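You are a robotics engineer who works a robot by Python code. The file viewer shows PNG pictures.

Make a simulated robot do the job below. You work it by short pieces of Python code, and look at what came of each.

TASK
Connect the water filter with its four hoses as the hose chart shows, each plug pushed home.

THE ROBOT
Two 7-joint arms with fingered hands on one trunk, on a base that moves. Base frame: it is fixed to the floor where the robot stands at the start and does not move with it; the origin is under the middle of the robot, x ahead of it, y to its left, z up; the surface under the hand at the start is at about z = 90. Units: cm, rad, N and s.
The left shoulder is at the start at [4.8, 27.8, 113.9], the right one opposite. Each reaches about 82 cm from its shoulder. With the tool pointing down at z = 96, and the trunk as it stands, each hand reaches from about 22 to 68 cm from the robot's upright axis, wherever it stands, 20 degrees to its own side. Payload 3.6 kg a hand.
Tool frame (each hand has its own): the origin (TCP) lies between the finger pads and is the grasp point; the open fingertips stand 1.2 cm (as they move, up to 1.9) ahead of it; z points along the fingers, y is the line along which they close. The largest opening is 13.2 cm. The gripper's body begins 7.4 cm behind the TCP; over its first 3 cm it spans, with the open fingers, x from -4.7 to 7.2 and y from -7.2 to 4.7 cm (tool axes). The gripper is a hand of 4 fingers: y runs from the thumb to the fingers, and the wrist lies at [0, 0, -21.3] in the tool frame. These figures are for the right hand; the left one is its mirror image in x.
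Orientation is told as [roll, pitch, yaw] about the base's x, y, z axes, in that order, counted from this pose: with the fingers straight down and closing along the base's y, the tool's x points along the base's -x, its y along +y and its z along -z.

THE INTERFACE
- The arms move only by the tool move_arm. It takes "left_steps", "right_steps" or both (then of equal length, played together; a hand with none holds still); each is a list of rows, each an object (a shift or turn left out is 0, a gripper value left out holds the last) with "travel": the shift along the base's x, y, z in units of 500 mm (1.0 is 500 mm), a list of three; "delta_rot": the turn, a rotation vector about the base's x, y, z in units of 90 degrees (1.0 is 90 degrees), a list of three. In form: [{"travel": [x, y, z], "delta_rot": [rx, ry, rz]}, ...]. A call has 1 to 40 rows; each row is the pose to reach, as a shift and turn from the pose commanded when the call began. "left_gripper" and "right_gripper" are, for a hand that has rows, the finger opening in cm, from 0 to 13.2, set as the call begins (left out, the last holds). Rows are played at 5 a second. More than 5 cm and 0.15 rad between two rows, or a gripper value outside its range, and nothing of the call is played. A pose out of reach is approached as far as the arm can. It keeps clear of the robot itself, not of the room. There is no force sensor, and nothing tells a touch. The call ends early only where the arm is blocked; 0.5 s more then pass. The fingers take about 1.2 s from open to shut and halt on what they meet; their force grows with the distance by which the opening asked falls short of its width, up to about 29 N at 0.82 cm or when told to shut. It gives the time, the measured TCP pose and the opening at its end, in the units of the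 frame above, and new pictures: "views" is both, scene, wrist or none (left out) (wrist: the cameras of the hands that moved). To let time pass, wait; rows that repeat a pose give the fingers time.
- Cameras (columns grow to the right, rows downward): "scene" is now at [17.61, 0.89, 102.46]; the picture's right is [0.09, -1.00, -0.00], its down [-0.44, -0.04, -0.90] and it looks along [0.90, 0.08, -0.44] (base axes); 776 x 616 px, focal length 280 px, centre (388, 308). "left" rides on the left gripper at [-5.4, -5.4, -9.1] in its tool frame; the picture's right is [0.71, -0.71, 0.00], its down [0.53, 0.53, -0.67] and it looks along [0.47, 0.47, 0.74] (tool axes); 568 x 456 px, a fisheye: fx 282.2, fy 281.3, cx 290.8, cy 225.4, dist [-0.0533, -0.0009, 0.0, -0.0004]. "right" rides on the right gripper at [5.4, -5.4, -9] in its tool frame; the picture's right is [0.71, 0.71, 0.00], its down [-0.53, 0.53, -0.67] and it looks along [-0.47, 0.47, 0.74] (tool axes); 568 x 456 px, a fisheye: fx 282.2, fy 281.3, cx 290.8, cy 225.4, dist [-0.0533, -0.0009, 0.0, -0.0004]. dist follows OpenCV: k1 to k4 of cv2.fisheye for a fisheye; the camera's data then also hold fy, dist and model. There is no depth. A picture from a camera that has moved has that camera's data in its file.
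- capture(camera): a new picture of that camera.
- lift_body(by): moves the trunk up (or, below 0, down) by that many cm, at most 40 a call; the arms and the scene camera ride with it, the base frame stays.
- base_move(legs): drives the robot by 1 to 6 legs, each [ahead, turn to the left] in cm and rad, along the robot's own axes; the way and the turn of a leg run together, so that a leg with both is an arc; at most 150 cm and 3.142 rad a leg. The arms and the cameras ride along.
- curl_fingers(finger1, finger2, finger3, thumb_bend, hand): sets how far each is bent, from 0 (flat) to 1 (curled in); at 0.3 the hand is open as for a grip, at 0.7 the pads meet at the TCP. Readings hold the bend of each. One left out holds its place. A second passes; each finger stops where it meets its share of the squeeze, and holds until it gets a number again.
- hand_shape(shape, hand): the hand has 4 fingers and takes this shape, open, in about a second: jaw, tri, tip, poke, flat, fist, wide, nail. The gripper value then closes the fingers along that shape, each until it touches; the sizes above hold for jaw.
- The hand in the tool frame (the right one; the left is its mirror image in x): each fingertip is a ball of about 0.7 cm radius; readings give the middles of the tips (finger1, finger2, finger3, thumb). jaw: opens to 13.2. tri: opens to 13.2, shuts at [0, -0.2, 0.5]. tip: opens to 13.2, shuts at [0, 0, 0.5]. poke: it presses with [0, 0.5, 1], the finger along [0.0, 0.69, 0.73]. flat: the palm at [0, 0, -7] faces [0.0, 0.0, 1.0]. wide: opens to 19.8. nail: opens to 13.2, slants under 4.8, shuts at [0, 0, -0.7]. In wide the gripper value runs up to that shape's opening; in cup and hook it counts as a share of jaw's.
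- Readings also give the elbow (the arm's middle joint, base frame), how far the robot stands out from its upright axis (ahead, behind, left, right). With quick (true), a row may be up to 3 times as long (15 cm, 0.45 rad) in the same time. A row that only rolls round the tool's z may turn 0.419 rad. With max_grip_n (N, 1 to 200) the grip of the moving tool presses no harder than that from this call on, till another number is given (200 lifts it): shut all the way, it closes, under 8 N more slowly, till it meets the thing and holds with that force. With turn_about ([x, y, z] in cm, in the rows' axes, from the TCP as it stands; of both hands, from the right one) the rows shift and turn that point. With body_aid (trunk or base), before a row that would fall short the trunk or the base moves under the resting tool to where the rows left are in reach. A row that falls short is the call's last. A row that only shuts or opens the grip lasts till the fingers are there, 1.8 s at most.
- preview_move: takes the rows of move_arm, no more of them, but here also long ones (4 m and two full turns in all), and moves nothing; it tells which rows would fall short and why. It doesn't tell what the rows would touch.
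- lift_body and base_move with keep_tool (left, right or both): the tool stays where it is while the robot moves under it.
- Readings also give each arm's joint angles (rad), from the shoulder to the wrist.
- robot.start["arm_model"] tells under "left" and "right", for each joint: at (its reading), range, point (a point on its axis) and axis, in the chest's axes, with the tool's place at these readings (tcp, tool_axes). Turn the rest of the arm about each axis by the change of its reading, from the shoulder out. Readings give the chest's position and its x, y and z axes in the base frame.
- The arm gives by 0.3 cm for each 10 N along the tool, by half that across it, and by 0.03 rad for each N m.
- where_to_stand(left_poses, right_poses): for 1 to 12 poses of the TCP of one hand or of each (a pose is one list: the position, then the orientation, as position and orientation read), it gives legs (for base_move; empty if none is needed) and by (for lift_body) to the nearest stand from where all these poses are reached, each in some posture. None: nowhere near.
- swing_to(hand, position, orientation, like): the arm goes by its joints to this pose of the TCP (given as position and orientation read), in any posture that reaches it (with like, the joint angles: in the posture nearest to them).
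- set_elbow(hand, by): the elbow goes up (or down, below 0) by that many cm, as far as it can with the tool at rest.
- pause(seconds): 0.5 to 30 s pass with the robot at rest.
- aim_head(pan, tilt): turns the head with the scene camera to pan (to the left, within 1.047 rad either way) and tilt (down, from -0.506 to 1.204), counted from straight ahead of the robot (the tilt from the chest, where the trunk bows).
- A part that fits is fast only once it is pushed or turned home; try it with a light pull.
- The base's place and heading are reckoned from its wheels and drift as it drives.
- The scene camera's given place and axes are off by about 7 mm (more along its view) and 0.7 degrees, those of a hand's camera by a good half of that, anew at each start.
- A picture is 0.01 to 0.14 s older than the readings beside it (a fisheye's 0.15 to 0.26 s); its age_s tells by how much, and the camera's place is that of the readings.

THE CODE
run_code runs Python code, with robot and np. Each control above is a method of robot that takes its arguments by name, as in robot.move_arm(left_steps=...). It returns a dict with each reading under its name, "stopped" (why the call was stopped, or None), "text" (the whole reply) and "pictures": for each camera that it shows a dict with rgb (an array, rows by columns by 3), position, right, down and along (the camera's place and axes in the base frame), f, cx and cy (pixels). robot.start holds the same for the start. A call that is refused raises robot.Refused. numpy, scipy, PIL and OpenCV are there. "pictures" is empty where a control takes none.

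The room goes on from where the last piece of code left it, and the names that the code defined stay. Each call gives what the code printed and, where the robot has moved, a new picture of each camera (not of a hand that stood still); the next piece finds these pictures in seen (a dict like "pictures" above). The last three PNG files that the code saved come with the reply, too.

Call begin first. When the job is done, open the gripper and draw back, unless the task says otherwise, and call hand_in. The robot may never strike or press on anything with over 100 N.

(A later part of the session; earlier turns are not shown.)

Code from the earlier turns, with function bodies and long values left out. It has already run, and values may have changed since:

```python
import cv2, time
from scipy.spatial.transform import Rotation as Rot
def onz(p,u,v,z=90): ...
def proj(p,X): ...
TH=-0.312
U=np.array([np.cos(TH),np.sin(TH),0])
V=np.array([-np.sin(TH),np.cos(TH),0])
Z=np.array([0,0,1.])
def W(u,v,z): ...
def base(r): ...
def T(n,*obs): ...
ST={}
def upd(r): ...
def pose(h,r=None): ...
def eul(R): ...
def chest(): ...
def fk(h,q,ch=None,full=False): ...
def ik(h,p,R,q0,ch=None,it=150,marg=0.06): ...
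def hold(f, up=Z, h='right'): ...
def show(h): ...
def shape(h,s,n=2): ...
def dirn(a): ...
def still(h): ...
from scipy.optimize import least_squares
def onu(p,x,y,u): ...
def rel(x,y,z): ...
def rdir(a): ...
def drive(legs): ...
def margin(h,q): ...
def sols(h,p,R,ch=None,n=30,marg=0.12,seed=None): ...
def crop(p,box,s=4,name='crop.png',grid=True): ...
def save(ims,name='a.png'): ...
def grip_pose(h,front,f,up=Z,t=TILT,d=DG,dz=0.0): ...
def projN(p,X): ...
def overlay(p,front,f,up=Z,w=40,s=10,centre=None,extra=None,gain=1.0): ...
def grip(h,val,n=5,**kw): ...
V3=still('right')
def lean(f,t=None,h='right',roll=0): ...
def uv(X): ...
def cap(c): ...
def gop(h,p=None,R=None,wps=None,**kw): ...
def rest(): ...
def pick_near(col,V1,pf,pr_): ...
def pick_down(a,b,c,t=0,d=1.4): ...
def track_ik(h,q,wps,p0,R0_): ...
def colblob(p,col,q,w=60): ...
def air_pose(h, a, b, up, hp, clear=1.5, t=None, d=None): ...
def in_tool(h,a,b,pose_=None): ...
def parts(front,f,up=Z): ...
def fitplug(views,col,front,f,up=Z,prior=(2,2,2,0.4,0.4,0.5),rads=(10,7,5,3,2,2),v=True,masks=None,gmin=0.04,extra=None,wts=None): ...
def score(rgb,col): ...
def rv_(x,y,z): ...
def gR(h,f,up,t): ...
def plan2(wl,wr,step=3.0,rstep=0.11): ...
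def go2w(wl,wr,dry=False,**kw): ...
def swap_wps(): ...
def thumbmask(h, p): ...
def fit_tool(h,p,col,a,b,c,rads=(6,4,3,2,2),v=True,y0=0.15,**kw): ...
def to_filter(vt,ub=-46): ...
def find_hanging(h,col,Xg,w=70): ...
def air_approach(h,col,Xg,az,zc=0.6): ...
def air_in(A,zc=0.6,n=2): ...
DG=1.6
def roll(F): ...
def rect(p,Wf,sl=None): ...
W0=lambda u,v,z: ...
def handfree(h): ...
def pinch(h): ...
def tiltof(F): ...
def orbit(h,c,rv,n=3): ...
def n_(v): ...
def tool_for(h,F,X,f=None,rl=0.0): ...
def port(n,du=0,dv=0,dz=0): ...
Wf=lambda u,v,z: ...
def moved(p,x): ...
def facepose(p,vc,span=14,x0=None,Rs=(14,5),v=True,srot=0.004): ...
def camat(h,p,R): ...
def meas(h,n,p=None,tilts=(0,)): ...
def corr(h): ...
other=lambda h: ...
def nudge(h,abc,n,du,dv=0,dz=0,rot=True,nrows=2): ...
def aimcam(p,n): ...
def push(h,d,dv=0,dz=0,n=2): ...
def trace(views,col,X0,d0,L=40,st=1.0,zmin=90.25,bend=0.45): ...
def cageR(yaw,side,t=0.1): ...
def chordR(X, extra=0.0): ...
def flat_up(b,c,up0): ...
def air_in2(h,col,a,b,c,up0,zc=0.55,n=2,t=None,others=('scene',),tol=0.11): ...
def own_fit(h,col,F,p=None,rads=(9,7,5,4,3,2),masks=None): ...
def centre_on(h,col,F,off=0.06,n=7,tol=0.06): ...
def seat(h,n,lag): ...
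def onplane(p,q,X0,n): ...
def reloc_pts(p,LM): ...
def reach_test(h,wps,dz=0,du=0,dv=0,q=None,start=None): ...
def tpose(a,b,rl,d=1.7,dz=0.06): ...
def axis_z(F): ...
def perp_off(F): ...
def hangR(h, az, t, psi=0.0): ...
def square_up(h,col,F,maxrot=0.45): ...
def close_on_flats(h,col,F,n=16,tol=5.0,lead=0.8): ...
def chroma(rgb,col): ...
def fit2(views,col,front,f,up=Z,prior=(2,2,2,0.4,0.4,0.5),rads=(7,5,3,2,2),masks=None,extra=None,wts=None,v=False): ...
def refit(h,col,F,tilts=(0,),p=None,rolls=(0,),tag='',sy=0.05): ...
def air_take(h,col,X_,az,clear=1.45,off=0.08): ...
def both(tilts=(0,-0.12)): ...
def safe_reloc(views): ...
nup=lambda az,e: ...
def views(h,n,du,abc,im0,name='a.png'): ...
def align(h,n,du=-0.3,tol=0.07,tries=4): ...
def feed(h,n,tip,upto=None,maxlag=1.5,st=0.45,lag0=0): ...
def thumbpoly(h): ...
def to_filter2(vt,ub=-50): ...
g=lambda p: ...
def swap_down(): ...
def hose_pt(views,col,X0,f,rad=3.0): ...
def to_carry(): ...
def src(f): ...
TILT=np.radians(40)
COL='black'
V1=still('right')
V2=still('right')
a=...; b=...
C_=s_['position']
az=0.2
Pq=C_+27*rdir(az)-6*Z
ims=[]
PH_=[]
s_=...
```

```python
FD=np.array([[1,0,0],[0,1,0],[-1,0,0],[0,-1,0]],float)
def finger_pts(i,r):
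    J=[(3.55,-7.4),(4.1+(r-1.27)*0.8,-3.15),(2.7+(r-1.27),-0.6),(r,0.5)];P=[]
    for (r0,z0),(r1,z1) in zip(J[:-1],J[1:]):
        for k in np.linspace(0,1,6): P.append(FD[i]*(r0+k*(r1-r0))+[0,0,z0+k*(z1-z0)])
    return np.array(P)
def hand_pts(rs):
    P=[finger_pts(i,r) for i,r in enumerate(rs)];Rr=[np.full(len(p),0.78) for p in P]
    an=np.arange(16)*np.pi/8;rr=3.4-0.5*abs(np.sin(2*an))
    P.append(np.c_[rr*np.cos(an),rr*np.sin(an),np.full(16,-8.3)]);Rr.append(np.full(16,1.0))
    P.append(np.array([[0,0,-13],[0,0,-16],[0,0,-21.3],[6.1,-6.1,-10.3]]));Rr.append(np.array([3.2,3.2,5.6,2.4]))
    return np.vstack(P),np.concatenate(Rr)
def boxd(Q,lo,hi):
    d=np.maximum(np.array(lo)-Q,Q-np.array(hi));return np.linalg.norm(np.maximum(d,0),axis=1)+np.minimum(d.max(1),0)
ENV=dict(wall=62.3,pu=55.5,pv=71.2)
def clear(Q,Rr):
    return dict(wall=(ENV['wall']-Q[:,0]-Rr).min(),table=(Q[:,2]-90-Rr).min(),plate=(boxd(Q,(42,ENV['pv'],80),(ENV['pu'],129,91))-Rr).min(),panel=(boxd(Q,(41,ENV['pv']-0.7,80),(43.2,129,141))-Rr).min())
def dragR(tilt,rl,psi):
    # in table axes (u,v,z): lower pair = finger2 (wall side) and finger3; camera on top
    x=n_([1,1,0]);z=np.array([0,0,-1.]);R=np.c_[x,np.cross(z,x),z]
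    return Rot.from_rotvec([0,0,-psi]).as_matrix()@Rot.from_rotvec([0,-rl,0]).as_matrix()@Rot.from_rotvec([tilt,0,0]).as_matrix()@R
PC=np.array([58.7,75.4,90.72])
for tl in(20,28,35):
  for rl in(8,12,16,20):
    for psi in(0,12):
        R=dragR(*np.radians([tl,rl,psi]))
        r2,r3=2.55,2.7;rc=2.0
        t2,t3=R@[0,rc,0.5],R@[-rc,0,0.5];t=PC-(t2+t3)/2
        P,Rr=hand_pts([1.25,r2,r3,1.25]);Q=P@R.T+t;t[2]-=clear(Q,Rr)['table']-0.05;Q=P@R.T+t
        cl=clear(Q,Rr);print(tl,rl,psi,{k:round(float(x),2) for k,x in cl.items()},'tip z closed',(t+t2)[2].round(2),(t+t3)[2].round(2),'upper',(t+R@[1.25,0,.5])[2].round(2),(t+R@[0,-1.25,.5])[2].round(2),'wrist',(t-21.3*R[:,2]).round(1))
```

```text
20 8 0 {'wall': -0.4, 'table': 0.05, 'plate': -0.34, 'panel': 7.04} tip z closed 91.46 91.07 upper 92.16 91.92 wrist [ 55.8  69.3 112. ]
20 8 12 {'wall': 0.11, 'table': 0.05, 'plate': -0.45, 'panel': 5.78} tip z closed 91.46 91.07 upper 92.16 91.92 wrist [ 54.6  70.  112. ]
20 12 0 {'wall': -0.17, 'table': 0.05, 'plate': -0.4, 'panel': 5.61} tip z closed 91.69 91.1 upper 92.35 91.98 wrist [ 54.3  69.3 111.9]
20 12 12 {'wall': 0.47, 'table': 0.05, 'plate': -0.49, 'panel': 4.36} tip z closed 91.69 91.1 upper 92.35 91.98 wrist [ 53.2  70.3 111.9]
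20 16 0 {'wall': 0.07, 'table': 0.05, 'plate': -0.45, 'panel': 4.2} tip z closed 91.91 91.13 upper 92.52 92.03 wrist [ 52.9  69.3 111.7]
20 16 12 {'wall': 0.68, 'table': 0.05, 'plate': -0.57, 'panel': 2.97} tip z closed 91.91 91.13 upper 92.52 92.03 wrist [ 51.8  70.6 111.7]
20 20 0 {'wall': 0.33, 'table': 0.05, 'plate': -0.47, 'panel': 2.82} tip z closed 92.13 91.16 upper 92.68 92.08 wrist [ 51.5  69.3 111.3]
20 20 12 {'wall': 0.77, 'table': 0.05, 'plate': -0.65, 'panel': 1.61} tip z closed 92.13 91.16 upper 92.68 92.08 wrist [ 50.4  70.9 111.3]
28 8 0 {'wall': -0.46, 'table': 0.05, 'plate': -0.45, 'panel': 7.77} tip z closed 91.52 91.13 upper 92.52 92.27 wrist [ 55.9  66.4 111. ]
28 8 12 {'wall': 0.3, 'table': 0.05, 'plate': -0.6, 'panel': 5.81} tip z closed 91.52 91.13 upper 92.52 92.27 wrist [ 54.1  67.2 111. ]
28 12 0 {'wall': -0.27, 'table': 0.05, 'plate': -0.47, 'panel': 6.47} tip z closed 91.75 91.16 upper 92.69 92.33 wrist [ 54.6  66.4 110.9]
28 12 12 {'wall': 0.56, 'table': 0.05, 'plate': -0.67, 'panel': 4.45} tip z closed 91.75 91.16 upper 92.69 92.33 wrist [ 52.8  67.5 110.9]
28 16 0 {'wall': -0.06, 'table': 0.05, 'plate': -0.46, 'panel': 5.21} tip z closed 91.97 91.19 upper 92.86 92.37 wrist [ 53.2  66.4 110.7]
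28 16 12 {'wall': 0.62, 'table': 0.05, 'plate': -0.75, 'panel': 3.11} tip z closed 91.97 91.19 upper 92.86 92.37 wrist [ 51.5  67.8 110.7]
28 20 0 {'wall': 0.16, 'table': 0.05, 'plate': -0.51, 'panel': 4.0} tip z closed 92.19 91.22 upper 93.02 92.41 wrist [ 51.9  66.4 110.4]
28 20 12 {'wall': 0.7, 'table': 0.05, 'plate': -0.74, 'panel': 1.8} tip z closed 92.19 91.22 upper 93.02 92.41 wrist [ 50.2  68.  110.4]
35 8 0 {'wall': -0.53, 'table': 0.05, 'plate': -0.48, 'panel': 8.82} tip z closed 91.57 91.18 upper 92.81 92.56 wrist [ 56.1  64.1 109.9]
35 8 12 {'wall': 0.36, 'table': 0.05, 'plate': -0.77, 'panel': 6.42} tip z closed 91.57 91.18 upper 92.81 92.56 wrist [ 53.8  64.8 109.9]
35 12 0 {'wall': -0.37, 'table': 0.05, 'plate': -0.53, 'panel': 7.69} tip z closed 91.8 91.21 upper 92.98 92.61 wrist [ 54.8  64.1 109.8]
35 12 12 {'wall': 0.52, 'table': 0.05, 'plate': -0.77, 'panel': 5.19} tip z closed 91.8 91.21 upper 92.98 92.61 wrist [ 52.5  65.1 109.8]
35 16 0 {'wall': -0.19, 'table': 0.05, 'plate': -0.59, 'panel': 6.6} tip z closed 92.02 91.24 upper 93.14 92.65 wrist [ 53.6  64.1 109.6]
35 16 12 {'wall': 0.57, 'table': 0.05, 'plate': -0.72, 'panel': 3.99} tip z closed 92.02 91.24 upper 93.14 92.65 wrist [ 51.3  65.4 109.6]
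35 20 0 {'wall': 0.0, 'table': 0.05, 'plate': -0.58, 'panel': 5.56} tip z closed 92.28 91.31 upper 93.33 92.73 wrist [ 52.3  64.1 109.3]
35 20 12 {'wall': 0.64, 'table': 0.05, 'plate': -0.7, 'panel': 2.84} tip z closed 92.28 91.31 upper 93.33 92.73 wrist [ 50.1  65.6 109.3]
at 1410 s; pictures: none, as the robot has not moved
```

```python
def straddle(tl,rl,psi,r,PC):
    R=dragR(*np.radians([tl,rl,psi]));t2,t3=R@[0,r,0.5],R@[-r,0,0.5]
    def res(x):
        t=np.array([x[0],PC[1]-(t2[1]+t3[1])/2,x[1]]);return [np.linalg.norm((t+k-PC)[[0,2]])-1.5 for k in(t2,t3)]
    x=least_squares(res,[PC[0],PC[2]+2.5]).x;t=np.array([x[0],PC[1]-(t2[1]+t3[1])/2,x[1]]);return t,R,t+t2,t+t3
for tl in(15,22,30):
  for rl,psi in((8,8),(12,0),(12,8),(16,5)):
    for r in(1.45,1.7):
        t,R,t2,t3=straddle(tl,rl,psi,r,PC);P,Rr=hand_pts([r]*4);cl=clear(P@R.T+t,Rr)
        print(tl,rl,psi,r,{k:round(float(x),2) for k,x in cl.items()},'tips',(t2-PC).round(2),(t3-PC).round(2),'wrist',(t-21.3*R[:,2]).round(1))
M=lambda:np.c_[U,V,Z]
t,R,_,_=straddle(22,12,8,1.6,PC);RD=M()@R;print(eul(RD)-[0,0,TH])
print(ST['right_joint angles'],ST['chest position'])
for dv in(40,50,60):
  for dz in(0,-6):
    c_,C_=chest();ch=(c_+dv*V+dz*Z,C_);S=sols('right',W(*t),RD,ch,n=40,marg=0.1)
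    S=sorted(S,key=lambda q:-fk('right',q,ch,True)[2][3][2])
    print(dv,dz,len(S))
    for q in S[:3]: print('   ',q.round(2),uv(fk('right',q,ch,True)[2][3]).round(0))
```

```text
15 8 8 1.45 {'wall': 0.25, 'table': 0.89, 'plate': 0.75, 'panel': 6.16} tips [ 0.85 -0.14  1.24] [-1.16  0.14  0.95] wrist [ 55.   71.2 112.9]
15 8 8 1.7 {'wall': 0.05, 'table': 0.68, 'plate': 0.49, 'panel': 6.2} tips [ 1.05 -0.17  1.07] [-1.31  0.17  0.74] wrist [ 55.   71.4 112.8]
15 12 0 1.45 {'wall': 0.74, 'table': 0.8, 'plate': 0.63, 'panel': 5.24} tips [0.78 0.   1.28] [-1.23  0.    0.86] wrist [ 54.   70.7 112.6]
15 12 0 1.7 {'wall': 0.56, 'table': 0.57, 'plate': 0.37, 'panel': 5.27} tips [0.99 0.   1.13] [-1.36  0.    0.63] wrist [ 54.1  70.9 112.5]
15 12 8 1.45 {'wall': 0.68, 'table': 0.81, 'plate': 0.55, 'panel': 4.63} tips [ 0.76 -0.14  1.29] [-1.22  0.14  0.87] wrist [ 53.4  71.4 112.7]
15 12 8 1.7 {'wall': 0.47, 'table': 0.58, 'plate': 0.29, 'panel': 4.69} tips [ 0.97 -0.16  1.14] [-1.36  0.16  0.64] wrist [ 53.5  71.6 112.5]
15 16 5 1.45 {'wall': 1.25, 'table': 0.71, 'plate': 0.38, 'panel': 3.34} tips [ 0.68 -0.09  1.34] [-1.29  0.09  0.77] wrist [ 52.1  71.3 112.3]
15 16 5 1.7 {'wall': 1.05, 'table': 0.48, 'plate': 0.12, 'panel': 3.39} tips [ 0.9 -0.1  1.2] [-1.4   0.1   0.54] wrist [ 52.2  71.4 112.1]
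22 8 8 1.45 {'wall': 0.38, 'table': 0.89, 'plate': 0.62, 'panel': 6.05} tips [ 0.85 -0.14  1.24] [-1.16  0.14  0.95] wrist [ 54.7  68.7 112.2]
22 8 8 1.7 {'wall': 0.19, 'table': 0.68, 'plate': 0.36, 'panel': 6.06} tips [ 1.05 -0.17  1.07] [-1.31  0.17  0.74] wrist [ 54.7  68.8 112.1]
22 12 0 1.45 {'wall': 0.66, 'table': 0.8, 'plate': 0.53, 'panel': 5.63} tips [0.78 0.   1.28] [-1.23  0.    0.86] wrist [ 54.2  68.2 111.9]
22 12 0 1.7 {'wall': 0.49, 'table': 0.57, 'plate': 0.27, 'panel': 5.63} tips [0.99 0.   1.13] [-1.36  0.    0.63] wrist [ 54.2  68.3 111.8]
22 12 8 1.45 {'wall': 0.82, 'table': 0.81, 'plate': 0.43, 'panel': 4.56} tips [ 0.76 -0.14  1.29] [-1.22  0.14  0.87] wrist [ 53.2  68.9 111.9]
22 12 8 1.7 {'wall': 0.63, 'table': 0.58, 'plate': 0.17, 'panel': 4.58} tips [ 0.97 -0.16  1.14] [-1.36  0.16  0.64] wrist [ 53.3  69.  111.8]
22 16 5 1.45 {'wall': 1.25, 'table': 0.71, 'plate': 0.28, 'panel': 3.49} tips [ 0.68 -0.09  1.34] [-1.29  0.09  0.77] wrist [ 52.1  68.7 111.6]
22 16 5 1.7 {'wall': 1.07, 'table': 0.48, 'plate': 0.02, 'panel': 3.51} tips [ 0.9 -0.1  1.2] [-1.4   0.1   0.54] wrist [ 52.2  68.9 111.5]
30 8 8 1.45 {'wall': 0.51, 'table': 0.89, 'plate': 0.47, 'panel': 6.6} tips [ 0.85 -0.14  1.24] [-1.16  0.14  0.95] wrist [ 54.5  65.9 111. ]
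30 8 8 1.7 {'wall': 0.33, 'table': 0.68, 'plate': 0.21, 'panel': 6.57} tips [ 1.05 -0.17  1.07] [-1.31  0.17  0.74] wrist [ 54.5  66.  110.9]
30 12 0 1.45 {'wall': 0.56, 'table': 0.8, 'plate': 0.42, 'panel': 6.75} tips [0.78 0.   1.28] [-1.23  0.    0.86] wrist [ 54.4  65.4 110.8]
30 12 0 1.7 {'wall': 0.39, 'table': 0.57, 'plate': 0.17, 'panel': 6.71} tips [0.99 0.   1.13] [-1.36  0.    0.63] wrist [ 54.5  65.5 110.7]
30 12 8 1.45 {'wall': 0.98, 'table': 0.81, 'plate': 0.3, 'panel': 5.24} tips [ 0.76 -0.14  1.29] [-1.22  0.14  0.87] wrist [ 53.1  66.  110.8]
30 12 8 1.7 {'wall': 0.8, 'table': 0.58, 'plate': 0.04, 'panel': 5.22} tips [ 0.97 -0.16  1.14] [-1.36  0.16  0.64] wrist [ 53.1  66.2 110.7]
30 16 5 1.45 {'wall': 1.15, 'table': 0.71, 'plate': 0.17, 'panel': 4.51} tips [ 0.68 -0.09  1.34] [-1.29  0.09  0.77] wrist [ 52.2  65.9 110.4]
30 16 5 1.7 {'wall': 0.97, 'table': 0.48, 'plate': -0.07, 'panel': 4.48} tips [ 0.9 -0.1  1.2] [-1.4   0.1   0.54] wrist [ 52.2  66.  110.3]
[-0.12  0.42 -2.48]
[1.644, 1.7, -1.929, 1.302, 1.784, -1.101, -0.908] [9.05, -25.21, 137.31]
40 0 34
    [ 0.73  1.05 -2.4   0.26 -2.73 -0.61  1.19] [ 31.  56. 125.]
    [ 0.74  1.05 -2.47  0.26 -2.65 -0.61  1.17] [ 31.  56. 125.]
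    [ 0.74  1.05 -2.46  0.26 -2.66 -0.62  1.17] [ 31.  56. 125.]
40 -6 29
    [ 1.05  1.3  -2.46  0.75  0.25  0.44 -1.98] [ 34.  57. 129.]
    [ 1.05  1.3  -2.46  0.74  0.25  0.44 -1.98] [ 34.  57. 129.]
    [ 1.05  1.3  -2.45  0.74  0.24  0.44 -1.98] [ 34.  57. 129.]
50 0 26
    [ 0.84  1.37 -2.39  0.92  0.84  0.35 -2.64] [ 35.  63. 134.]
    [ 0.76  1.41 -2.2   0.92 -2.55 -0.31  0.65] [ 36.  61. 134.]
    [ 0.87  1.36 -2.47  0.91 -2.21 -0.37  0.46] [ 35.  63. 134.]
50 -6 30
    [ 1.07  1.56 -2.45  1.11  0.52  0.29 -2.45] [ 36.  61. 134.]
    [ 1.07  1.56 -2.46  1.11  0.53  0.29 -2.46] [ 36.  61. 134.]
    [ 1.02  1.57 -2.37  1.12 -2.74 -0.28  0.77] [ 37.  60. 134.]
60 0 29
    [ 0.56  1.56 -2.11  1.12 -2.06 -0.34  0.05] [ 37.  66. 136.]
    [ 0.29  1.6  -1.69  1.13 -2.41 -0.26  0.27] [ 38.  64. 136.]
    [ 0.27  1.6  -1.66  1.13  0.7   0.25 -2.85] [ 38.  63. 136.]
60 -6 32
    [ 0.95  1.72 -2.46  1.28 -2.14 -0.34  0.1 ] [ 37.  66. 136.]
    [ 0.96  1.71 -2.47  1.28 -2.14 -0.34  0.1 ] [ 37.  66. 136.]
    [ 0.82  1.74 -2.28  1.29 -2.26 -0.3   0.18] [ 37.  65. 136.]
at 1410 s; pictures: none, as the robot has not moved
```

```python
def arm_clear(h,q,ch=None):
    p,R,pts,_=fk(h,q,ch,True);S,E,Wr=[uv(pts[i]) for i in(1,3,5)];k=np.linspace(0,1,14)[:,None]
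    Q=np.vstack([S+k*(E-S),E+k*(Wr-E)]);Rr=np.r_[np.full(14,6.0),np.linspace(6,4.2,14)]
    return dict(b1=(boxd(Q,(17,28,80),(24,72,117))-Rr).min(),tap=(boxd(Q,(30.5,73.5,100),(39,76,128.5))-Rr).min(),panel=(boxd(Q,(41,70.3,80),(43.2,129,141))-Rr).min(),wall=(62.3-Q[:,0]-Rr).min())
t,R,_,_=straddle(25,12.5,4,1.55,PC);RD=M()@R
for dv,dz in((42,-6),(42,-10),(48,-8)):
    c_,C_=chest();ch=(c_+dv*V+dz*Z,C_);S=sols('right',W(*t),RD,ch,n=80,marg=0.1);print(dv,dz,len(S))
    S=[q for q in S if fk('right',q,ch,True)[2][3][2]>120];S=sorted(S,key=lambda q:(np.sign(q[5]),q[2]));last=None
    for q in S:
        if last is not None and np.linalg.norm(q-last)<0.25: continue
        last=q;print('   ',q.round(2),uv(fk('right',q,ch,True)[2][3]).round(0),{k:round(float(x),1) for k,x in arm_clear('right',q,ch).items()})
```

```text
42 -6 63
    [ 1.05  1.38 -2.47  0.87 -2.6  -0.39  0.76] [ 35.  57. 131.] {'b1': 8.4, 'tap': 7.4, 'panel': 2.7, 'wall': 4.6}
    [ 0.72  1.48 -1.75  0.88  2.76 -0.38  1.32] [ 36.  53. 129.] {'b1': 7.4, 'tap': 9.3, 'panel': 4.2, 'wall': 4.6}
    [ 0.63  1.48 -1.59  0.89  2.6  -0.39  1.41] [ 37.  52. 129.] {'b1': 7.0, 'tap': 9.5, 'panel': 4.4, 'wall': 4.6}
    [ 0.49  1.48 -1.33  0.88  2.35 -0.44  1.55] [ 37.  51. 128.] {'b1': 6.4, 'tap': 9.9, 'panel': 4.7, 'wall': 4.6}
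    [ 0.13  1.32 -0.45  0.87  1.65 -0.68  1.75] [ 36.  47. 123.] {'b1': 3.1, 'tap': 10.4, 'panel': 5.2, 'wall': 4.6}
    [ 0.08  1.24 -0.23  0.86  1.47 -0.77  1.75] [ 36.  47. 121.] {'b1': 1.8, 'tap': 10.4, 'panel': 5.2, 'wall': 4.6}
    [ 0.94  0.74  2.19  0.88 -0.81 -1.09  0.63] [ 26.  65. 120.] {'b1': -2.2, 'tap': 2.4, 'panel': -1.0, 'wall': 4.6}
    [ 1.05  0.84  2.46  0.87 -1.06 -0.97  0.52] [ 27.  65. 123.] {'b1': 1.2, 'tap': 2.1, 'panel': -1.2, 'wall': 4.6}
    [ 1.05  1.38 -2.47  0.87  0.54  0.39 -2.38] [ 35.  57. 131.] {'b1': 8.4, 'tap': 7.3, 'panel': 2.7, 'wall': 4.6}
    [ 0.97  1.43 -2.25  0.88  0.24  0.37 -2.2 ] [ 35.  55. 130.] {'b1': 8.2, 'tap': 8.1, 'panel': 3.3, 'wall': 4.6}
    [ 0.76  1.48 -1.82  0.88 -0.3   0.37 -1.87] [ 36.  53. 130.] {'b1': 7.5, 'tap': 9.1, 'panel': 4.1, 'wall': 4.6}
    [ 0.64  1.48 -1.59  0.88 -0.54  0.39 -1.73] [ 37.  52. 129.] {'b1': 7.0, 'tap': 9.5, 'panel': 4.4, 'wall': 4.6}
    [ 0.42  1.47 -1.19  0.88 -0.9   0.46 -1.54] [ 37.  50. 127.] {'b1': 6.0, 'tap': 10.0, 'panel': 4.8, 'wall': 4.6}
    [ 0.15  1.35 -0.55  0.87 -1.42  0.65 -1.4 ] [ 37.  47. 124.] {'b1': 3.6, 'tap': 10.4, 'panel': 5.2, 'wall': 4.6}
    [ 0.1   1.28 -0.32  0.86 -1.6   0.73 -1.39] [ 36.  47. 122.] {'b1': 2.4, 'tap': 10.4, 'panel': 5.2, 'wall': 4.6}
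    [ 1.05  0.83  2.45  0.87  2.08  0.97 -2.62] [ 27.  65. 123.] {'b1': 1.1, 'tap': 2.1, 'panel': -1.2, 'wall': 4.6}
42 -10 58
    [ 0.91  1.58 -1.94  1.    2.76 -0.38  1.36] [ 37.  52. 129.] {'b1': 5.6, 'tap': 9.4, 'panel': 4.3, 'wall': 4.6}
    [ 0.81  1.59 -1.78  1.    2.62 -0.39  1.45] [ 37.  51. 129.] {'b1': 5.3, 'tap': 9.7, 'panel': 4.6, 'wall': 4.6}
    [ 0.59  1.59 -1.44  1.    2.36 -0.44  1.6 ] [ 37.  50. 128.] {'b1': 4.7, 'tap': 10.1, 'panel': 4.9, 'wall': 4.6}
    [ 0.26  1.53 -0.86  0.99  1.98 -0.56  1.77] [ 38.  48. 125.] {'b1': 3.1, 'tap': 10.5, 'panel': 5.3, 'wall': 4.6}
    [ 1.2   0.88  2.47  0.99 -1.17 -0.99  0.47] [ 27.  66. 123.] {'b1': 0.9, 'tap': 1.2, 'panel': -1.8, 'wall': 4.6}
    [ 1.19  1.5  -2.46  0.99  0.24  0.37 -2.19] [ 35.  55. 130.] {'b1': 6.3, 'tap': 8.1, 'panel': 3.3, 'wall': 4.6}
    [ 1.02  1.56 -2.12  1.   -0.18  0.36 -1.92] [ 36.  53. 130.] {'b1': 5.9, 'tap': 9.0, 'panel': 4.0, 'wall': 4.6}
    [ 0.89  1.58 -1.9   1.   -0.41  0.38 -1.77] [ 37.  52. 129.] {'b1': 5.5, 'tap': 9.5, 'panel': 4.4, 'wall': 4.6}
    [ 0.78  1.59 -1.73  1.   -0.56  0.4  -1.67] [ 37.  51. 129.] {'b1': 5.2, 'tap': 9.7, 'panel': 4.6, 'wall': 4.6}
    [ 0.56  1.59 -1.38  1.   -0.83  0.45 -1.52] [ 37.  50. 127.] {'b1': 4.6, 'tap': 10.2, 'panel': 4.9, 'wall': 4.6}
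    [ 0.22  1.52 -0.8   0.99 -1.21  0.58 -1.36] [ 38.  47. 125.] {'b1': 2.9, 'tap': 10.6, 'panel': 5.4, 'wall': 4.6}
    [ 0.12  1.47 -0.57  0.98 -1.37  0.66 -1.32] [ 37.  46. 123.] {'b1': 1.9, 'tap': 10.7, 'panel': 5.4, 'wall': 4.6}
    [ 0.04  1.38 -0.3   0.98 -1.57  0.76 -1.31] [ 37.  46. 121.] {'b1': 0.5, 'tap': 10.8, 'panel': 5.5, 'wall': 4.6}
    [ 1.19  0.87  2.46  0.99  1.97  0.99 -2.67] [ 27.  66. 123.] {'b1': 0.9, 'tap': 1.2, 'panel': -1.8, 'wall': 4.6}
48 -8 62
    [ 1.12  1.58 -2.47  1.12 -2.56 -0.32  0.55] [ 36.  58. 133.] {'b1': 8.3, 'tap': 6.9, 'panel': 2.4, 'wall': 4.6}
    [ 0.53  1.67 -1.57  1.14  2.76 -0.3   1.26] [ 38.  54. 131.] {'b1': 7.2, 'tap': 9.2, 'panel': 4.2, 'wall': 4.6}
    [ 0.34  1.67 -1.31  1.14  2.55 -0.32  1.42] [ 38.  52. 131.] {'b1': 6.9, 'tap': 9.6, 'panel': 4.5, 'wall': 4.6}
    [ 0.05  1.62 -0.88  1.13  2.22 -0.39  1.62] [ 38.  51. 129.] {'b1': 6.2, 'tap': 10.1, 'panel': 4.9, 'wall': 4.6}
    [-0.1   1.57 -0.63  1.12  2.03 -0.46  1.72] [ 38.  49. 128.] {'b1': 5.5, 'tap': 10.4, 'panel': 5.1, 'wall': 4.6}
    [ 1.12  0.87  2.46  1.12 -1.02 -1.09  0.3 ] [ 27.  72. 123.] {'b1': 1.2, 'tap': -3.4, 'panel': -4.1, 'wall': 4.6}
    [ 1.12  1.59 -2.47  1.12  0.58  0.32 -2.59] [ 36.  58. 133.] {'b1': 8.3, 'tap': 6.9, 'panel': 2.4, 'wall': 4.6}
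    [ 1.01  1.62 -2.27  1.13  0.33  0.29 -2.42] [ 37.  57. 133.] {'b1': 8.1, 'tap': 7.7, 'panel': 2.9, 'wall': 4.6}
    [ 0.88  1.65 -2.06  1.13  0.1   0.28 -2.24] [ 37.  56. 132.] {'b1': 7.8, 'tap': 8.3, 'panel': 3.4, 'wall': 4.6}
    [ 0.73  1.67 -1.85  1.14 -0.12  0.28 -2.08] [ 37.  55. 132.] {'b1': 7.6, 'tap': 8.7, 'panel': 3.8, 'wall': 4.6}
    [ 0.49  1.68 -1.52  1.14 -0.42  0.3  -1.85] [ 38.  53. 131.] {'b1': 7.1, 'tap': 9.3, 'panel': 4.2, 'wall': 4.6}
    [ 0.37  1.67 -1.36  1.14 -0.55  0.32 -1.76] [ 38.  53. 131.] {'b1': 6.9, 'tap': 9.6, 'panel': 4.4, 'wall': 4.6}
    [ 0.26  1.66 -1.19  1.14 -0.68  0.34 -1.67] [ 38.  52. 130.] {'b1': 6.7, 'tap': 9.8, 'panel': 4.6, 'wall': 4.6}
    [ 0.08  1.63 -0.93  1.13 -0.88  0.38 -1.54] [ 38.  51. 129.] {'b1': 6.3, 'tap': 10.1, 'panel': 4.9, 'wall': 4.6}
    [-0.14  1.55 -0.55  1.12 -1.18  0.48 -1.4 ] [ 38.  49. 127.] {'b1': 5.2, 'tap': 10.4, 'panel': 5.2, 'wall': 4.6}
    [-0.26  1.37 -0.11  1.11 -1.55  0.68 -1.33] [ 37.  46. 123.] {'b1': 2.6, 'tap': 10.7, 'panel': 5.4, 'wall': 4.6}
    [ 1.12  0.87  2.47  1.12  2.12  1.08 -2.85] [ 28.  72. 124.] {'b1': 1.4, 'tap': -3.4, 'panel': -4.1, 'wall': 4.6}
at 1410 s; pictures: none, as the robot has not moved
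```

```python
shape('left','tip');
p_,R_=grip_pose('left',rel(43,13,117),-Z,rdir(1.57),t=TILT,d=DG)
gop('left',wps=[(rel(45,20,124),lean(rdir(0),0.3,'left')),(p_,R_)]);grip('left',3.4,2)
t,R,_,_=straddle(28,12.5,4,1.55,PC);RD=M()@R
gop('right',wps=[(W(46,26,124),hold(dirn(0)))])
gop('right',wps=[(W(48,18,112),hold(dirn(-1.57))),(W(51,16,110),RD)])
shape('right','jaw');grip('right',1.9,6)
q=np.array(ST['right_joint angles']);c_,C_=chest()
for dv in(0,14,28,42): print(dv,{k:round(float(x),1) for k,x in arm_clear('right',q,(c_+dv*V-5*Z,C_)).items()})
print(ST['chest position'],base(ST))
```

```text
left uvz [-35.49  40.16 118.84] rpy [-0.   -0.87  0.01] q [ 1.45  1.2  -1.62  1.91  2.47 -0.61  0.4 ] elb [-72.4   22.11 143.05] stop None
grip 3.4 bend [0.08, 0.6, 0.1, 0.59] f2 [0.01 2.34 0.56] th [-0.08 -2.42  0.51] dist 4.76 f1 [-9.32  0.   -0.63] f3 [ 9.11 -0.04 -0.56] open 3.58
right uvz [ 45.94  25.95 123.98] rpy [-0.   -0.    0.01] q [ 1.67  2.06 -1.84  1.54  1.85 -1.48 -0.26] elb [ 36.01  -1.3  147.46] stop None
right uvz [ 51.15  16.23 110.05] rpy [-0.2   0.5  -2.42] q [ 1.35  2.35 -2.27  1.81  1.96 -0.26  1.76] elb [ 33.34 -10.63 147.92] stop None
grip 1.9 bend [0.65, 0.65, 0.64, 0.64] f2 [-0.01  1.62  0.47] th [-0.06 -1.58  0.49] dist 3.20 f1 [1.54 0.01 0.43] f3 [-1.5  -0.04  0.45] open 1.83
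0 {'b1': 27.1, 'tap': 63.4, 'panel': 59.8, 'wall': 11.7}
14 {'b1': 17.5, 'tap': 49.5, 'panel': 45.9, 'wall': 11.7}
28 {'b1': 13.3, 'tap': 35.7, 'panel': 31.9, 'wall': 11.7}
42 {'b1': 13.3, 'tap': 22.0, 'panel': 18.0, 'wall': 11.7}
[8.95, -25.26, 137.1] (np.float64(-21.568729876346552), np.float64(-2.6239147921825285), np.float64(1.580540964423367))
at 1432 s; pictures: scene, right, left
```

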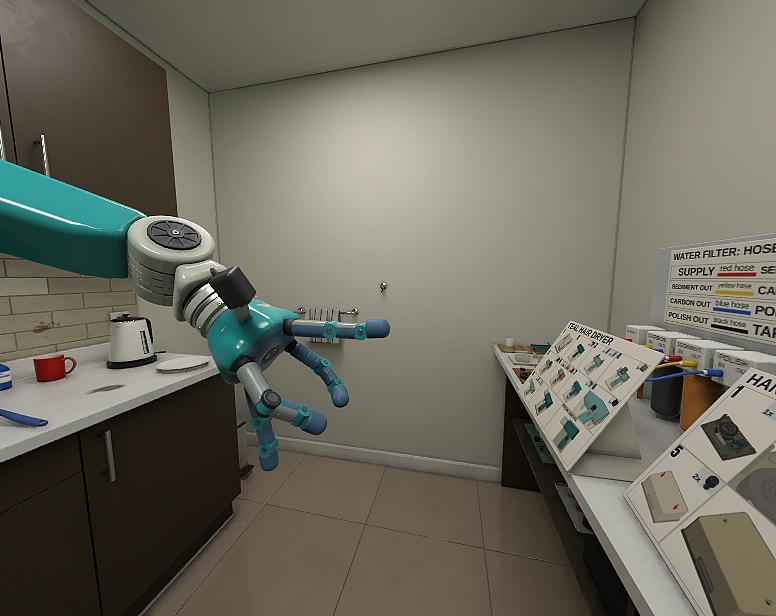

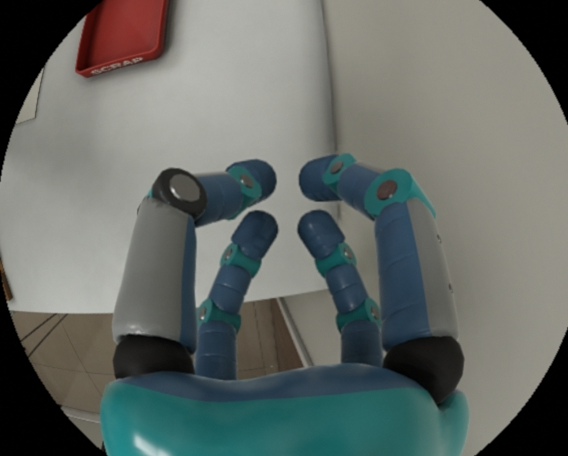

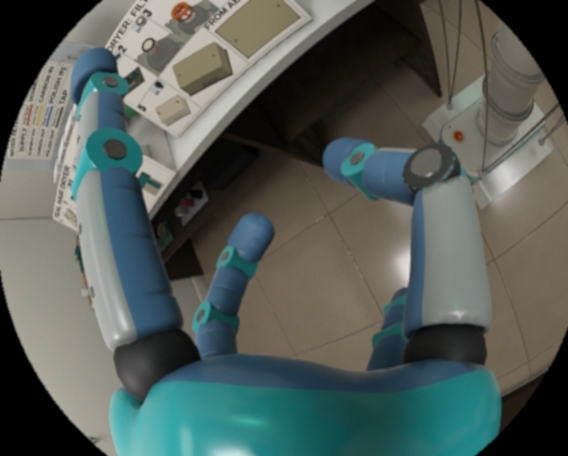

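```python
drive([[42,-0.01]])
upd(robot.lift_body(by=-5));show('right');print(ST['chest position'])
upd(robot.aim_head(pan=-0.95,tilt=0.3))
V1=still('right');print(proj(V1,W(*PC)))
print({k:round(float(x),1) for k,x in arm_clear('right',np.array(ST['right_joint angles'])).items()})
save([crop(g(V1),(200,20,400,220),4,None)])
```

```text
base None [-21.65  40.02   1.57]
right uvz [ 51.35  57.36 104.92] rpy [-0.19  0.5  -2.43] q [ 1.18  2.31 -2.18  1.82  2.21 -0.2   1.58] elb [ 33.41  32.66 144.66] stop None
[22.28, 14.73, 132.08]
[311.94   9.42]
{'b1': 13.3, 'tap': 22.6, 'panel': 18.6, 'wall': 11.8}
at 1439 s; pictures: scene, right, left, a.png
```

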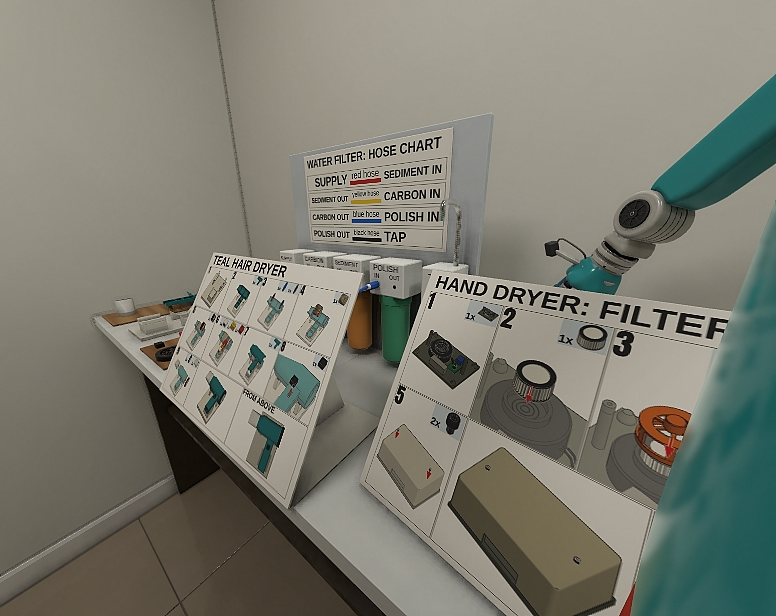

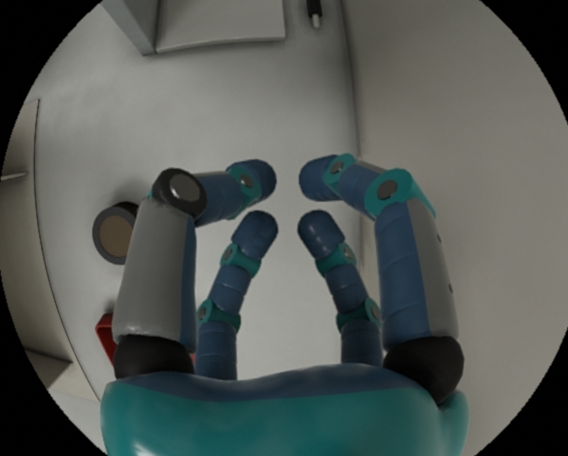

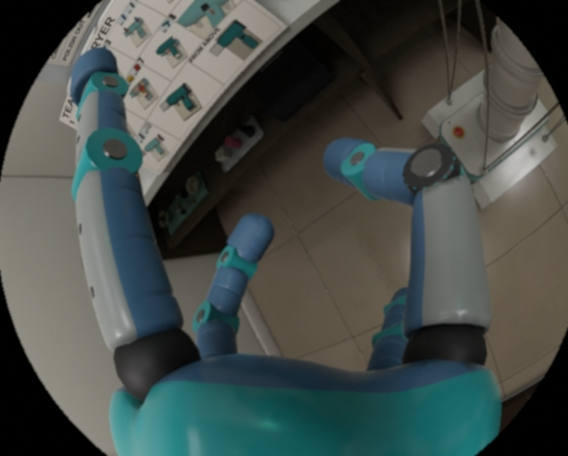

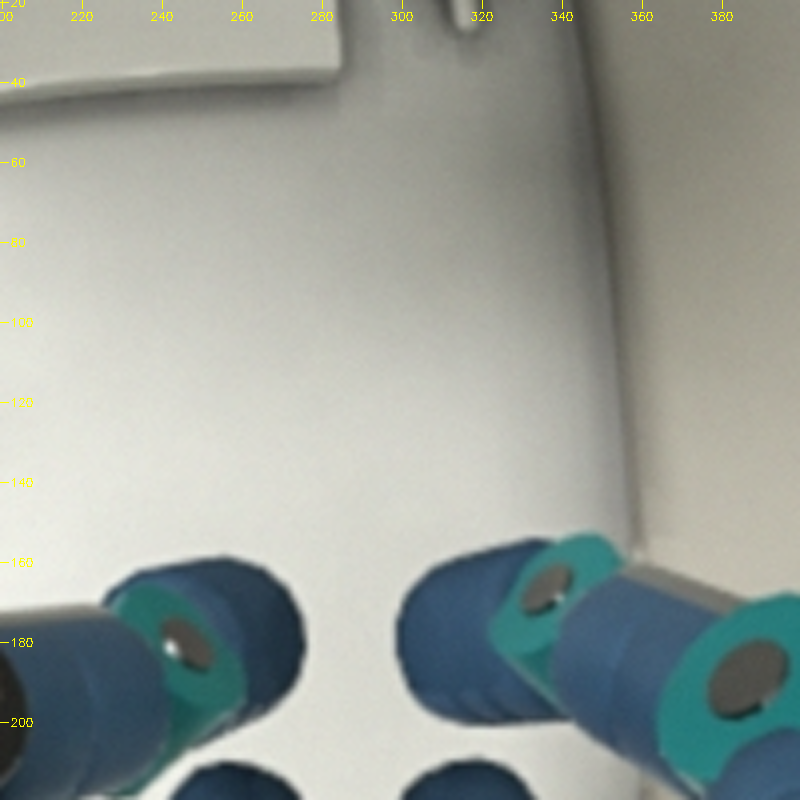

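```python
def ac(): print({k:round(float(x),1) for k,x in arm_clear('right',np.array(ST['right_joint angles'])).items()})
gop('right',W(54,67,99),RD,step=2.5);ac();upd(robot.pause(seconds=0.5));V2=still('right')
gop('right',W(56,73,96),RD,step=2.0);ac();upd(robot.pause(seconds=0.5));V3=still('right')
print(proj(V2,W(*PC)),proj(V3,W(*PC)))
save([crop(g(V2),(220,20,420,220),4,None),crop(g(V3),(220,60,420,260),4,None)])
```

```text
right uvz [53.53 66.19 99.94] rpy [-0.2   0.5  -2.42] q [ 1.52  1.94 -2.58  1.53  2.81 -0.12  1.16] elb [ 36.56  42.86 140.82] stop None
SHORT 1.3289172435364174 0.0018036642567604009 clock: 1440.5
left_position: [23.53, 59.7, 113.75]
left_orientation: [-0.002, -0.87, -0.326]
left_opening: 3.58
left_shape: tip
left_bend: [0.08, 0.6, 0.11, 0.59]
left_fingertips: [[-9.32, 0.0, -0.63], [-0.07, 2.37, 0.51], [9.03, 0.01, -0.35], [-0.08, -2.42, 0.51]]
left_joint angles: [0.944, 1.087, -0.927, 1.895, 1.979, -0.941, 0.752]
left_elbow: [-18.81, 53.55, 127.27]
right_position: [102.07, 15.88, 99.94]
right_orientation: [-0.195, 0.497, -2.748]
right_opening: 1.83
right_shape: jaw
right_bend: [0.64, 0.65, 0.64, 0.64]
right_fingertips: [[1.54, 0.01, 0.43], [-0.01, 1.62, 0.47], [-1.5, -0.0
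Traceback (most recent call last):
  File "code221", line 2, in <module>
    gop('right',W(54,67,99),RD,step=2.5);ac();upd(robot.pause(seconds=0.5));V2=still('right')
    ~~~^^^^^^^^^^^^^^^^^^^^^^^^^^^^^^^^^
  File "code52", line 6, in gop
    wps=wps if wps is not None else [(p,R)];chk(h,wps);return go(h,wps=wps,**kw)
                                                              ~~^^^^^^^^^^^^^^^^
  File "code17", line 10, in go
    print('SHORT',e,er,r['text'][:600]);raise RuntimeError('short')
                                        ^^^^^^^^^^^^^^^^^^^^^^^^^^^
RuntimeError: short
at 1441 s; pictures: scene, right
```

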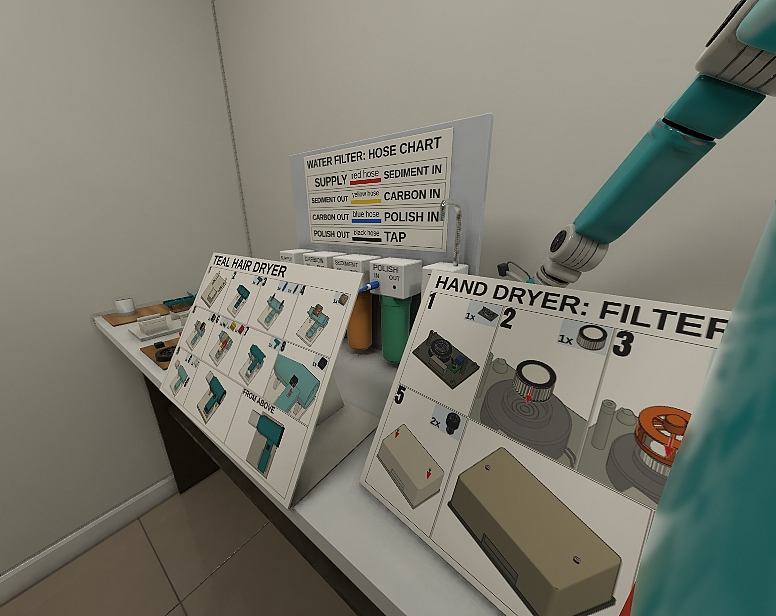

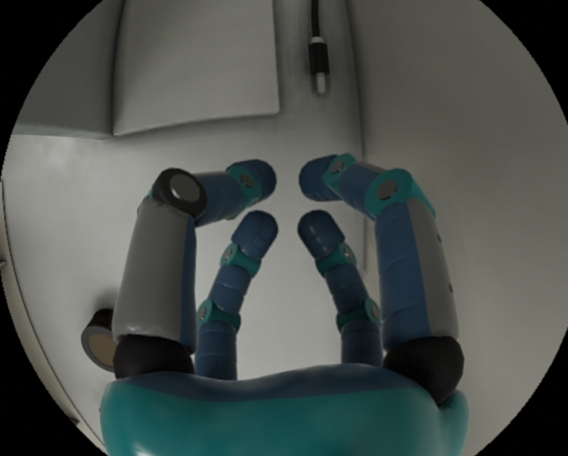

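```python
print([ (k,v_) for k,v_ in ST.items() if 'reach' in k])
r=upd(robot.set_elbow(hand='right',by=-5));show('right');ac();print(r['text'][-400:])
```

```text
[('right hand out of reach, approached as far as the arm can', 'row 5 (row 5: joint 3, 5 at its end (1 is at the shoulder); short by 1.3 cm and 0.0 rad)'), ('left hand out of reach, approached as far as the arm can', 'row 6 (row 6: joint 4, 6 at its end (1 is at the shoulder); short by 2.4 cm and 0.052 rad)')]
right uvz [53.51 66.17 99.93] rpy [-0.2   0.5  -2.42] q [ 1.51  1.94 -2.58  1.53  2.8  -0.12  1.17] elb [ 36.56  42.86 140.82] stop None
{'b1': 13.1, 'tap': 15.5, 'panel': 10.8, 'wall': 9.4}
 2.803, -0.117, 1.166]
right_elbow: [78.53, -0.8, 140.82]
right hand out of reach, approached as far as the arm can: row 1
trunk travel left (down, up): [-59.9, 7.7]
robot x, y, heading: [22.47, 15.12, 1.247]
stands out: [48.9, 25.7, 58.3, 78.9]
chest position: [22.29, 14.76, 132.09]
chest axes: [[0.3197, 0.9475, -0.0022], [-0.9475, 0.3197, 0.0], [0.0007, 0.002, 1.0]]
head pan, tilt: [-0.949, 0.3]
at 1441 s; pictures: scene
```

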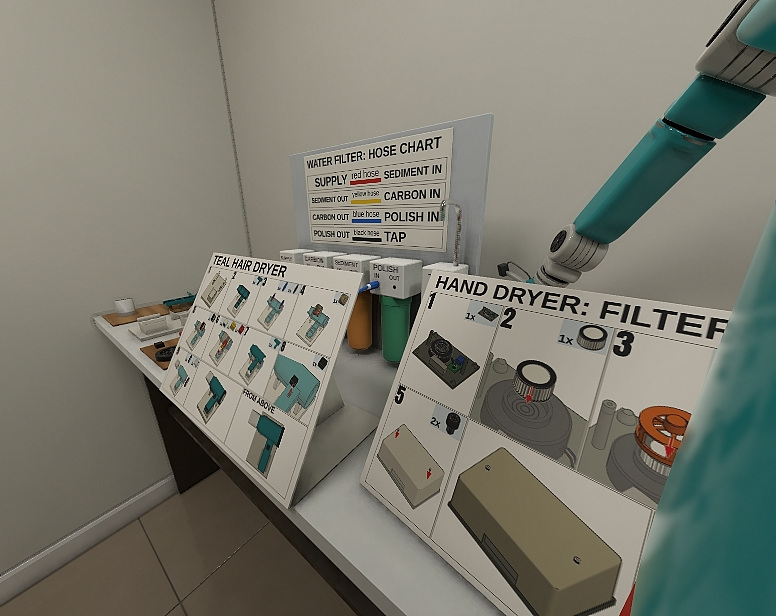

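```python
gop('right',W(51.5,60,103),RD,step=2.5);ac()
r=upd(robot.set_elbow(hand='right',by=-6));show('right');ac();print([l for l in r['text'].split('\n') if 'reach' in l or 'elbow' in l])
```

```text
right uvz [ 51.61  59.99 102.9 ] rpy [-0.2   0.5  -2.42] q [ 1.16  2.19 -2.19  1.76  2.37 -0.13  1.48] elb [ 34.71  35.95 143.41] stop None
{'b1': 13.0, 'tap': 20.2, 'panel': 16.1, 'wall': 11.4}
right uvz [ 51.6   59.94 102.91] rpy [-0.2   0.5  -2.42] q [ 1.78  2.4  -2.5   1.73  1.62 -0.43  1.95] elb [ 34.02  29.71 137.84] stop None
{'b1': 12.7, 'tap': 20.3, 'panel': 16.2, 'wall': 11.4}
['left_elbow: [-18.51, 53.53, 127.04]', 'right_elbow: [71.92, -12.44, 137.84]']
at 1444 s; pictures: scene, right
```

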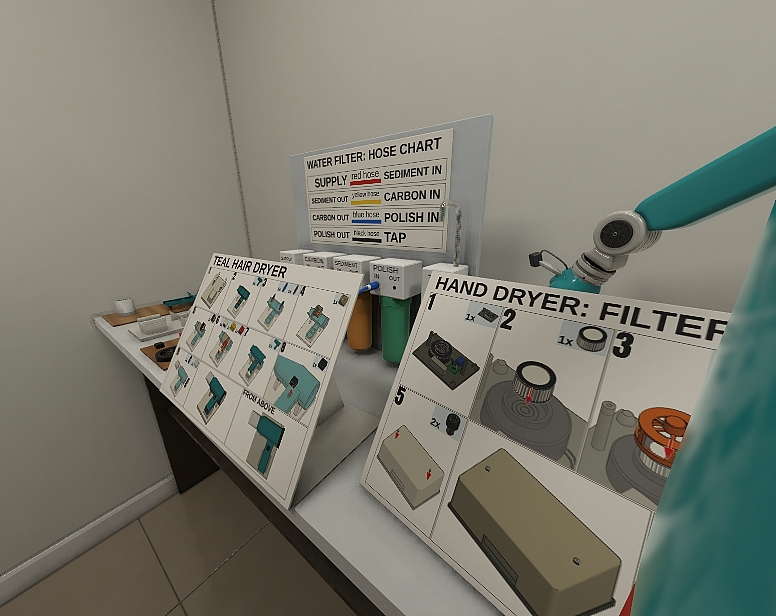

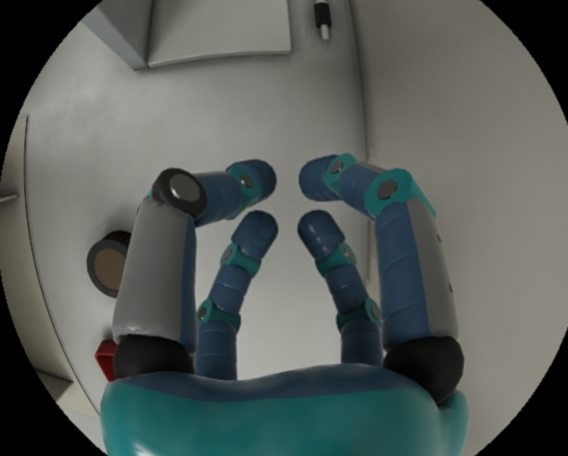

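```python
def family(h,p,R,q0,ch=None,n=60,st=0.06):
    q0,e=ik(h,p,R,q0,ch,200,-0.6);out=[q0]
    for sg in(1,-1):
        q=q0.copy();prev=None;seq=[]
        for i in range(n):
            pp,RR,pts,axs=fk(h,q,ch,True);J=np.vstack([np.cross(axs,pp-pts).T/25,axs.T]);nv=np.linalg.svd(J)[2][-1]
            nv=nv*sg*np.sign(nv[2]) if prev is None else nv*np.sign(nv@prev);prev=nv
            q,e=ik(h,p,R,q+st*nv,ch,20,-0.6)
            if e>3e-3 or margin(h,q)<-0.3: break
            seq.append(q)
        out=out+seq if sg==1 else seq[::-1]+out
    return out
for X,tl in(((55,66,97),12),((55,70,96),15),((55,70,96),24),((58.4,75.9,92.6),22)):
    R=M()@dragR(*np.radians([tl,12.5,4]));print(X,tl)
    for q in family('right',W(*X),R,[0.7,1.6,-1.7,1.2,2.3,-0.4,1.4])[::7]:
        print('   ',q.round(2),uv(fk('right',q,None,True)[2][3]).round(0),{k:round(float(x),1) for k,x in arm_clear('right',q).items() if k in('b1','panel')})
```

```text
(55, 66, 97) 12
    [ 1.56  1.62 -2.85  1.33  2.85 -0.26  1.4 ] [ 35.  52. 140.] {'b1': 13.0, 'panel': 6.5}
    [ 1.48  1.68 -2.69  1.34  2.55 -0.29  1.63] [ 36.  51. 140.] {'b1': 12.8, 'panel': 6.6}
    [ 1.33  1.73 -2.46  1.35  2.31 -0.34  1.8 ] [ 36.  49. 139.] {'b1': 12.4, 'panel': 6.7}
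    [ 1.11  1.77 -2.16  1.36  2.15 -0.38  1.91] [ 37.  48. 139.] {'b1': 11.9, 'panel': 6.7}
    [ 0.85  1.79 -1.86  1.37  2.05 -0.42  1.97] [ 37.  47. 138.] {'b1': 11.5, 'panel': 6.7}
    [ 0.59  1.79 -1.54  1.37  1.99 -0.46  2.01] [ 37.  46. 138.] {'b1': 11.1, 'panel': 6.7}
    [ 0.32  1.79 -1.23  1.37  1.93 -0.5   2.04] [ 37.  45. 137.] {'b1': 10.7, 'panel': 6.7}
    [ 0.06  1.76 -0.91  1.36  1.86 -0.54  2.07] [ 38.  44. 136.] {'b1': 10.4, 'panel': 6.7}
    [-0.18  1.71 -0.59  1.34  1.76 -0.61  2.1 ] [ 38.  42. 135.] {'b1': 10.1, 'panel': 6.7}
    [-0.35  1.61 -0.28  1.33  1.61 -0.73  2.12] [ 38.  41. 132.] {'b1': 9.4, 'panel': 6.7}
    [-0.41  1.45 -0.01  1.33  1.41 -0.9   2.1 ] [ 37.  38. 129.] {'b1': 7.2, 'panel': 6.7}
    [-0.37  1.27  0.22  1.33  1.2  -1.1   2.04] [ 36.  37. 124.] {'b1': 3.9, 'panel': 6.7}
    [-0.28  1.08  0.42  1.34  0.98 -1.29  1.93] [ 34.  38. 119.] {'b1': 0.2, 'panel': 6.7}
(55, 70, 96) 15
    [ 1.45  1.52 -2.78  1.24  3.16 -0.26  1.18] [ 35.  55. 139.] {'b1': 12.5, 'panel': 3.9}
    [ 1.39  1.57 -2.64  1.25  2.85 -0.27  1.42] [ 35.  54. 138.] {'b1': 12.3, 'panel': 4.1}
    [ 1.29  1.62 -2.45  1.25  2.57 -0.3   1.63] [ 36.  52. 138.] {'b1': 12.0, 'panel': 4.4}
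    [ 1.13  1.66 -2.21  1.26  2.33 -0.34  1.8 ] [ 36.  51. 137.] {'b1': 11.6, 'panel': 4.5}
    [ 0.92  1.69 -1.92  1.27  2.15 -0.39  1.91] [ 37.  49. 136.] {'b1': 11.1, 'panel': 4.6}
    [ 0.69  1.7  -1.61  1.27  2.02 -0.44  1.99] [ 37.  48. 136.] {'b1': 10.6, 'panel': 4.7}
    [ 0.44  1.7  -1.3   1.27  1.91 -0.5   2.04] [ 37.  47. 135.] {'b1': 10.1, 'panel': 4.7}
    [ 0.21  1.67 -0.98  1.26  1.8  -0.56  2.08] [ 38.  45. 133.] {'b1': 9.7, 'panel': 4.7}
    [-0.    1.61 -0.65  1.25  1.68 -0.65  2.1 ] [ 38.  44. 132.] {'b1': 9.0, 'panel': 4.7}
    [-0.15  1.51 -0.34  1.24  1.51 -0.78  2.1 ] [ 38.  42. 129.] {'b1': 7.4, 'panel': 4.7}
    [-0.21  1.36 -0.06  1.24  1.32 -0.94  2.07] [ 37.  41. 125.] {'b1': 5.0, 'panel': 4.7}
    [-0.2   1.18  0.19  1.24  1.1  -1.12  1.99] [ 36.  40. 121.] {'b1': 1.8, 'panel': 4.7}
    [-0.12  1.01  0.41  1.25  0.88 -1.29  1.87] [ 34.  41. 116.] {'b1': -1.6, 'panel': 4.7}
(55, 70, 96) 24
    [ 1.15  1.69 -2.33  1.31  3.16 -0.17  0.99] [ 37.  50. 138.] {'b1': 11.7, 'panel': 6.9}
    [ 1.03  1.71 -2.15  1.32  2.88 -0.17  1.22] [ 37.  49. 137.] {'b1': 11.5, 'panel': 6.9}
    [ 0.87  1.73 -1.94  1.33  2.64 -0.19  1.43] [ 37.  48. 137.] {'b1': 11.2, 'panel': 6.9}
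    [ 0.67  1.74 -1.69  1.33  2.43 -0.21  1.61] [ 37.  47. 136.] {'b1': 10.8, 'panel': 6.9}
    [ 0.45  1.74 -1.42  1.33  2.25 -0.25  1.75] [ 37.  46. 136.] {'b1': 10.4, 'panel': 6.9}
    [ 0.22  1.72 -1.13  1.32  2.09 -0.29  1.86] [ 38.  45. 135.] {'b1': 10.1, 'panel': 6.9}
    [-0.01  1.69 -0.83  1.31  1.94 -0.35  1.95] [ 38.  44. 134.] {'b1': 9.7, 'panel': 6.9}
    [-0.2   1.62 -0.52  1.3   1.78 -0.44  2.01] [ 38.  42. 132.] {'b1': 9.2, 'panel': 6.9}
    [-0.33  1.5  -0.23  1.29  1.58 -0.57  2.04] [ 38.  40. 129.] {'b1': 7.6, 'panel': 6.9}
    [-0.36  1.34  0.04  1.29  1.38 -0.75  2.01] [ 37.  38. 125.] {'b1': 5.0, 'panel': 6.9}
    [-0.31  1.15  0.27  1.3   1.17 -0.95  1.93] [ 35.  37. 120.] {'b1': 1.5, 'panel': 6.9}
    [-0.22  0.97  0.48  1.3   0.97 -1.14  1.82] [ 33.  38. 116.] {'b1': -2.2, 'panel': 6.9}
(58.4, 75.9, 92.6) 22
    [ 0.92  1.39 -2.15  0.8   3.12 -0.41  1.15] [ 35.  55. 130.] {'b1': 8.1, 'panel': 2.8}
    [ 0.81  1.42 -1.91  0.8   2.84 -0.42  1.31] [ 35.  54. 129.] {'b1': 7.7, 'panel': 3.3}
    [ 0.69  1.43 -1.65  0.81  2.56 -0.45  1.46] [ 36.  53. 129.] {'b1': 7.2, 'panel': 3.7}
    [ 0.55  1.43 -1.37  0.81  2.31 -0.5   1.57] [ 36.  52. 128.] {'b1': 6.6, 'panel': 4.0}
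    [ 0.41  1.4  -1.08  0.8   2.07 -0.56  1.66] [ 36.  50. 126.] {'b1': 5.7, 'panel': 4.3}
    [ 0.29  1.35 -0.78  0.8   1.83 -0.65  1.72] [ 36.  49. 125.] {'b1': 4.6, 'panel': 4.4}
    [ 0.2   1.28 -0.47  0.79  1.59 -0.74  1.74] [ 36.  48. 123.] {'b1': 3.1, 'panel': 4.5}
    [ 0.15  1.18 -0.17  0.79  1.34 -0.86  1.72] [ 35.  48. 121.] {'b1': 1.4, 'panel': 4.5}
    [ 0.15  1.06  0.12  0.79  1.09 -0.97  1.67] [ 34.  48. 118.] {'b1': -0.4, 'panel': 4.3}
    [ 0.19  0.95  0.4   0.79  0.84 -1.08  1.58] [ 32.  49. 116.] {'b1': -2.5, 'panel': 3.8}
    [ 0.26  0.84  0.67  0.79  0.58 -1.17  1.47] [ 31.  51. 114.] {'b1': -4.3, 'panel': 3.3}
at 1444 s; pictures: none, as the robot has not moved
```

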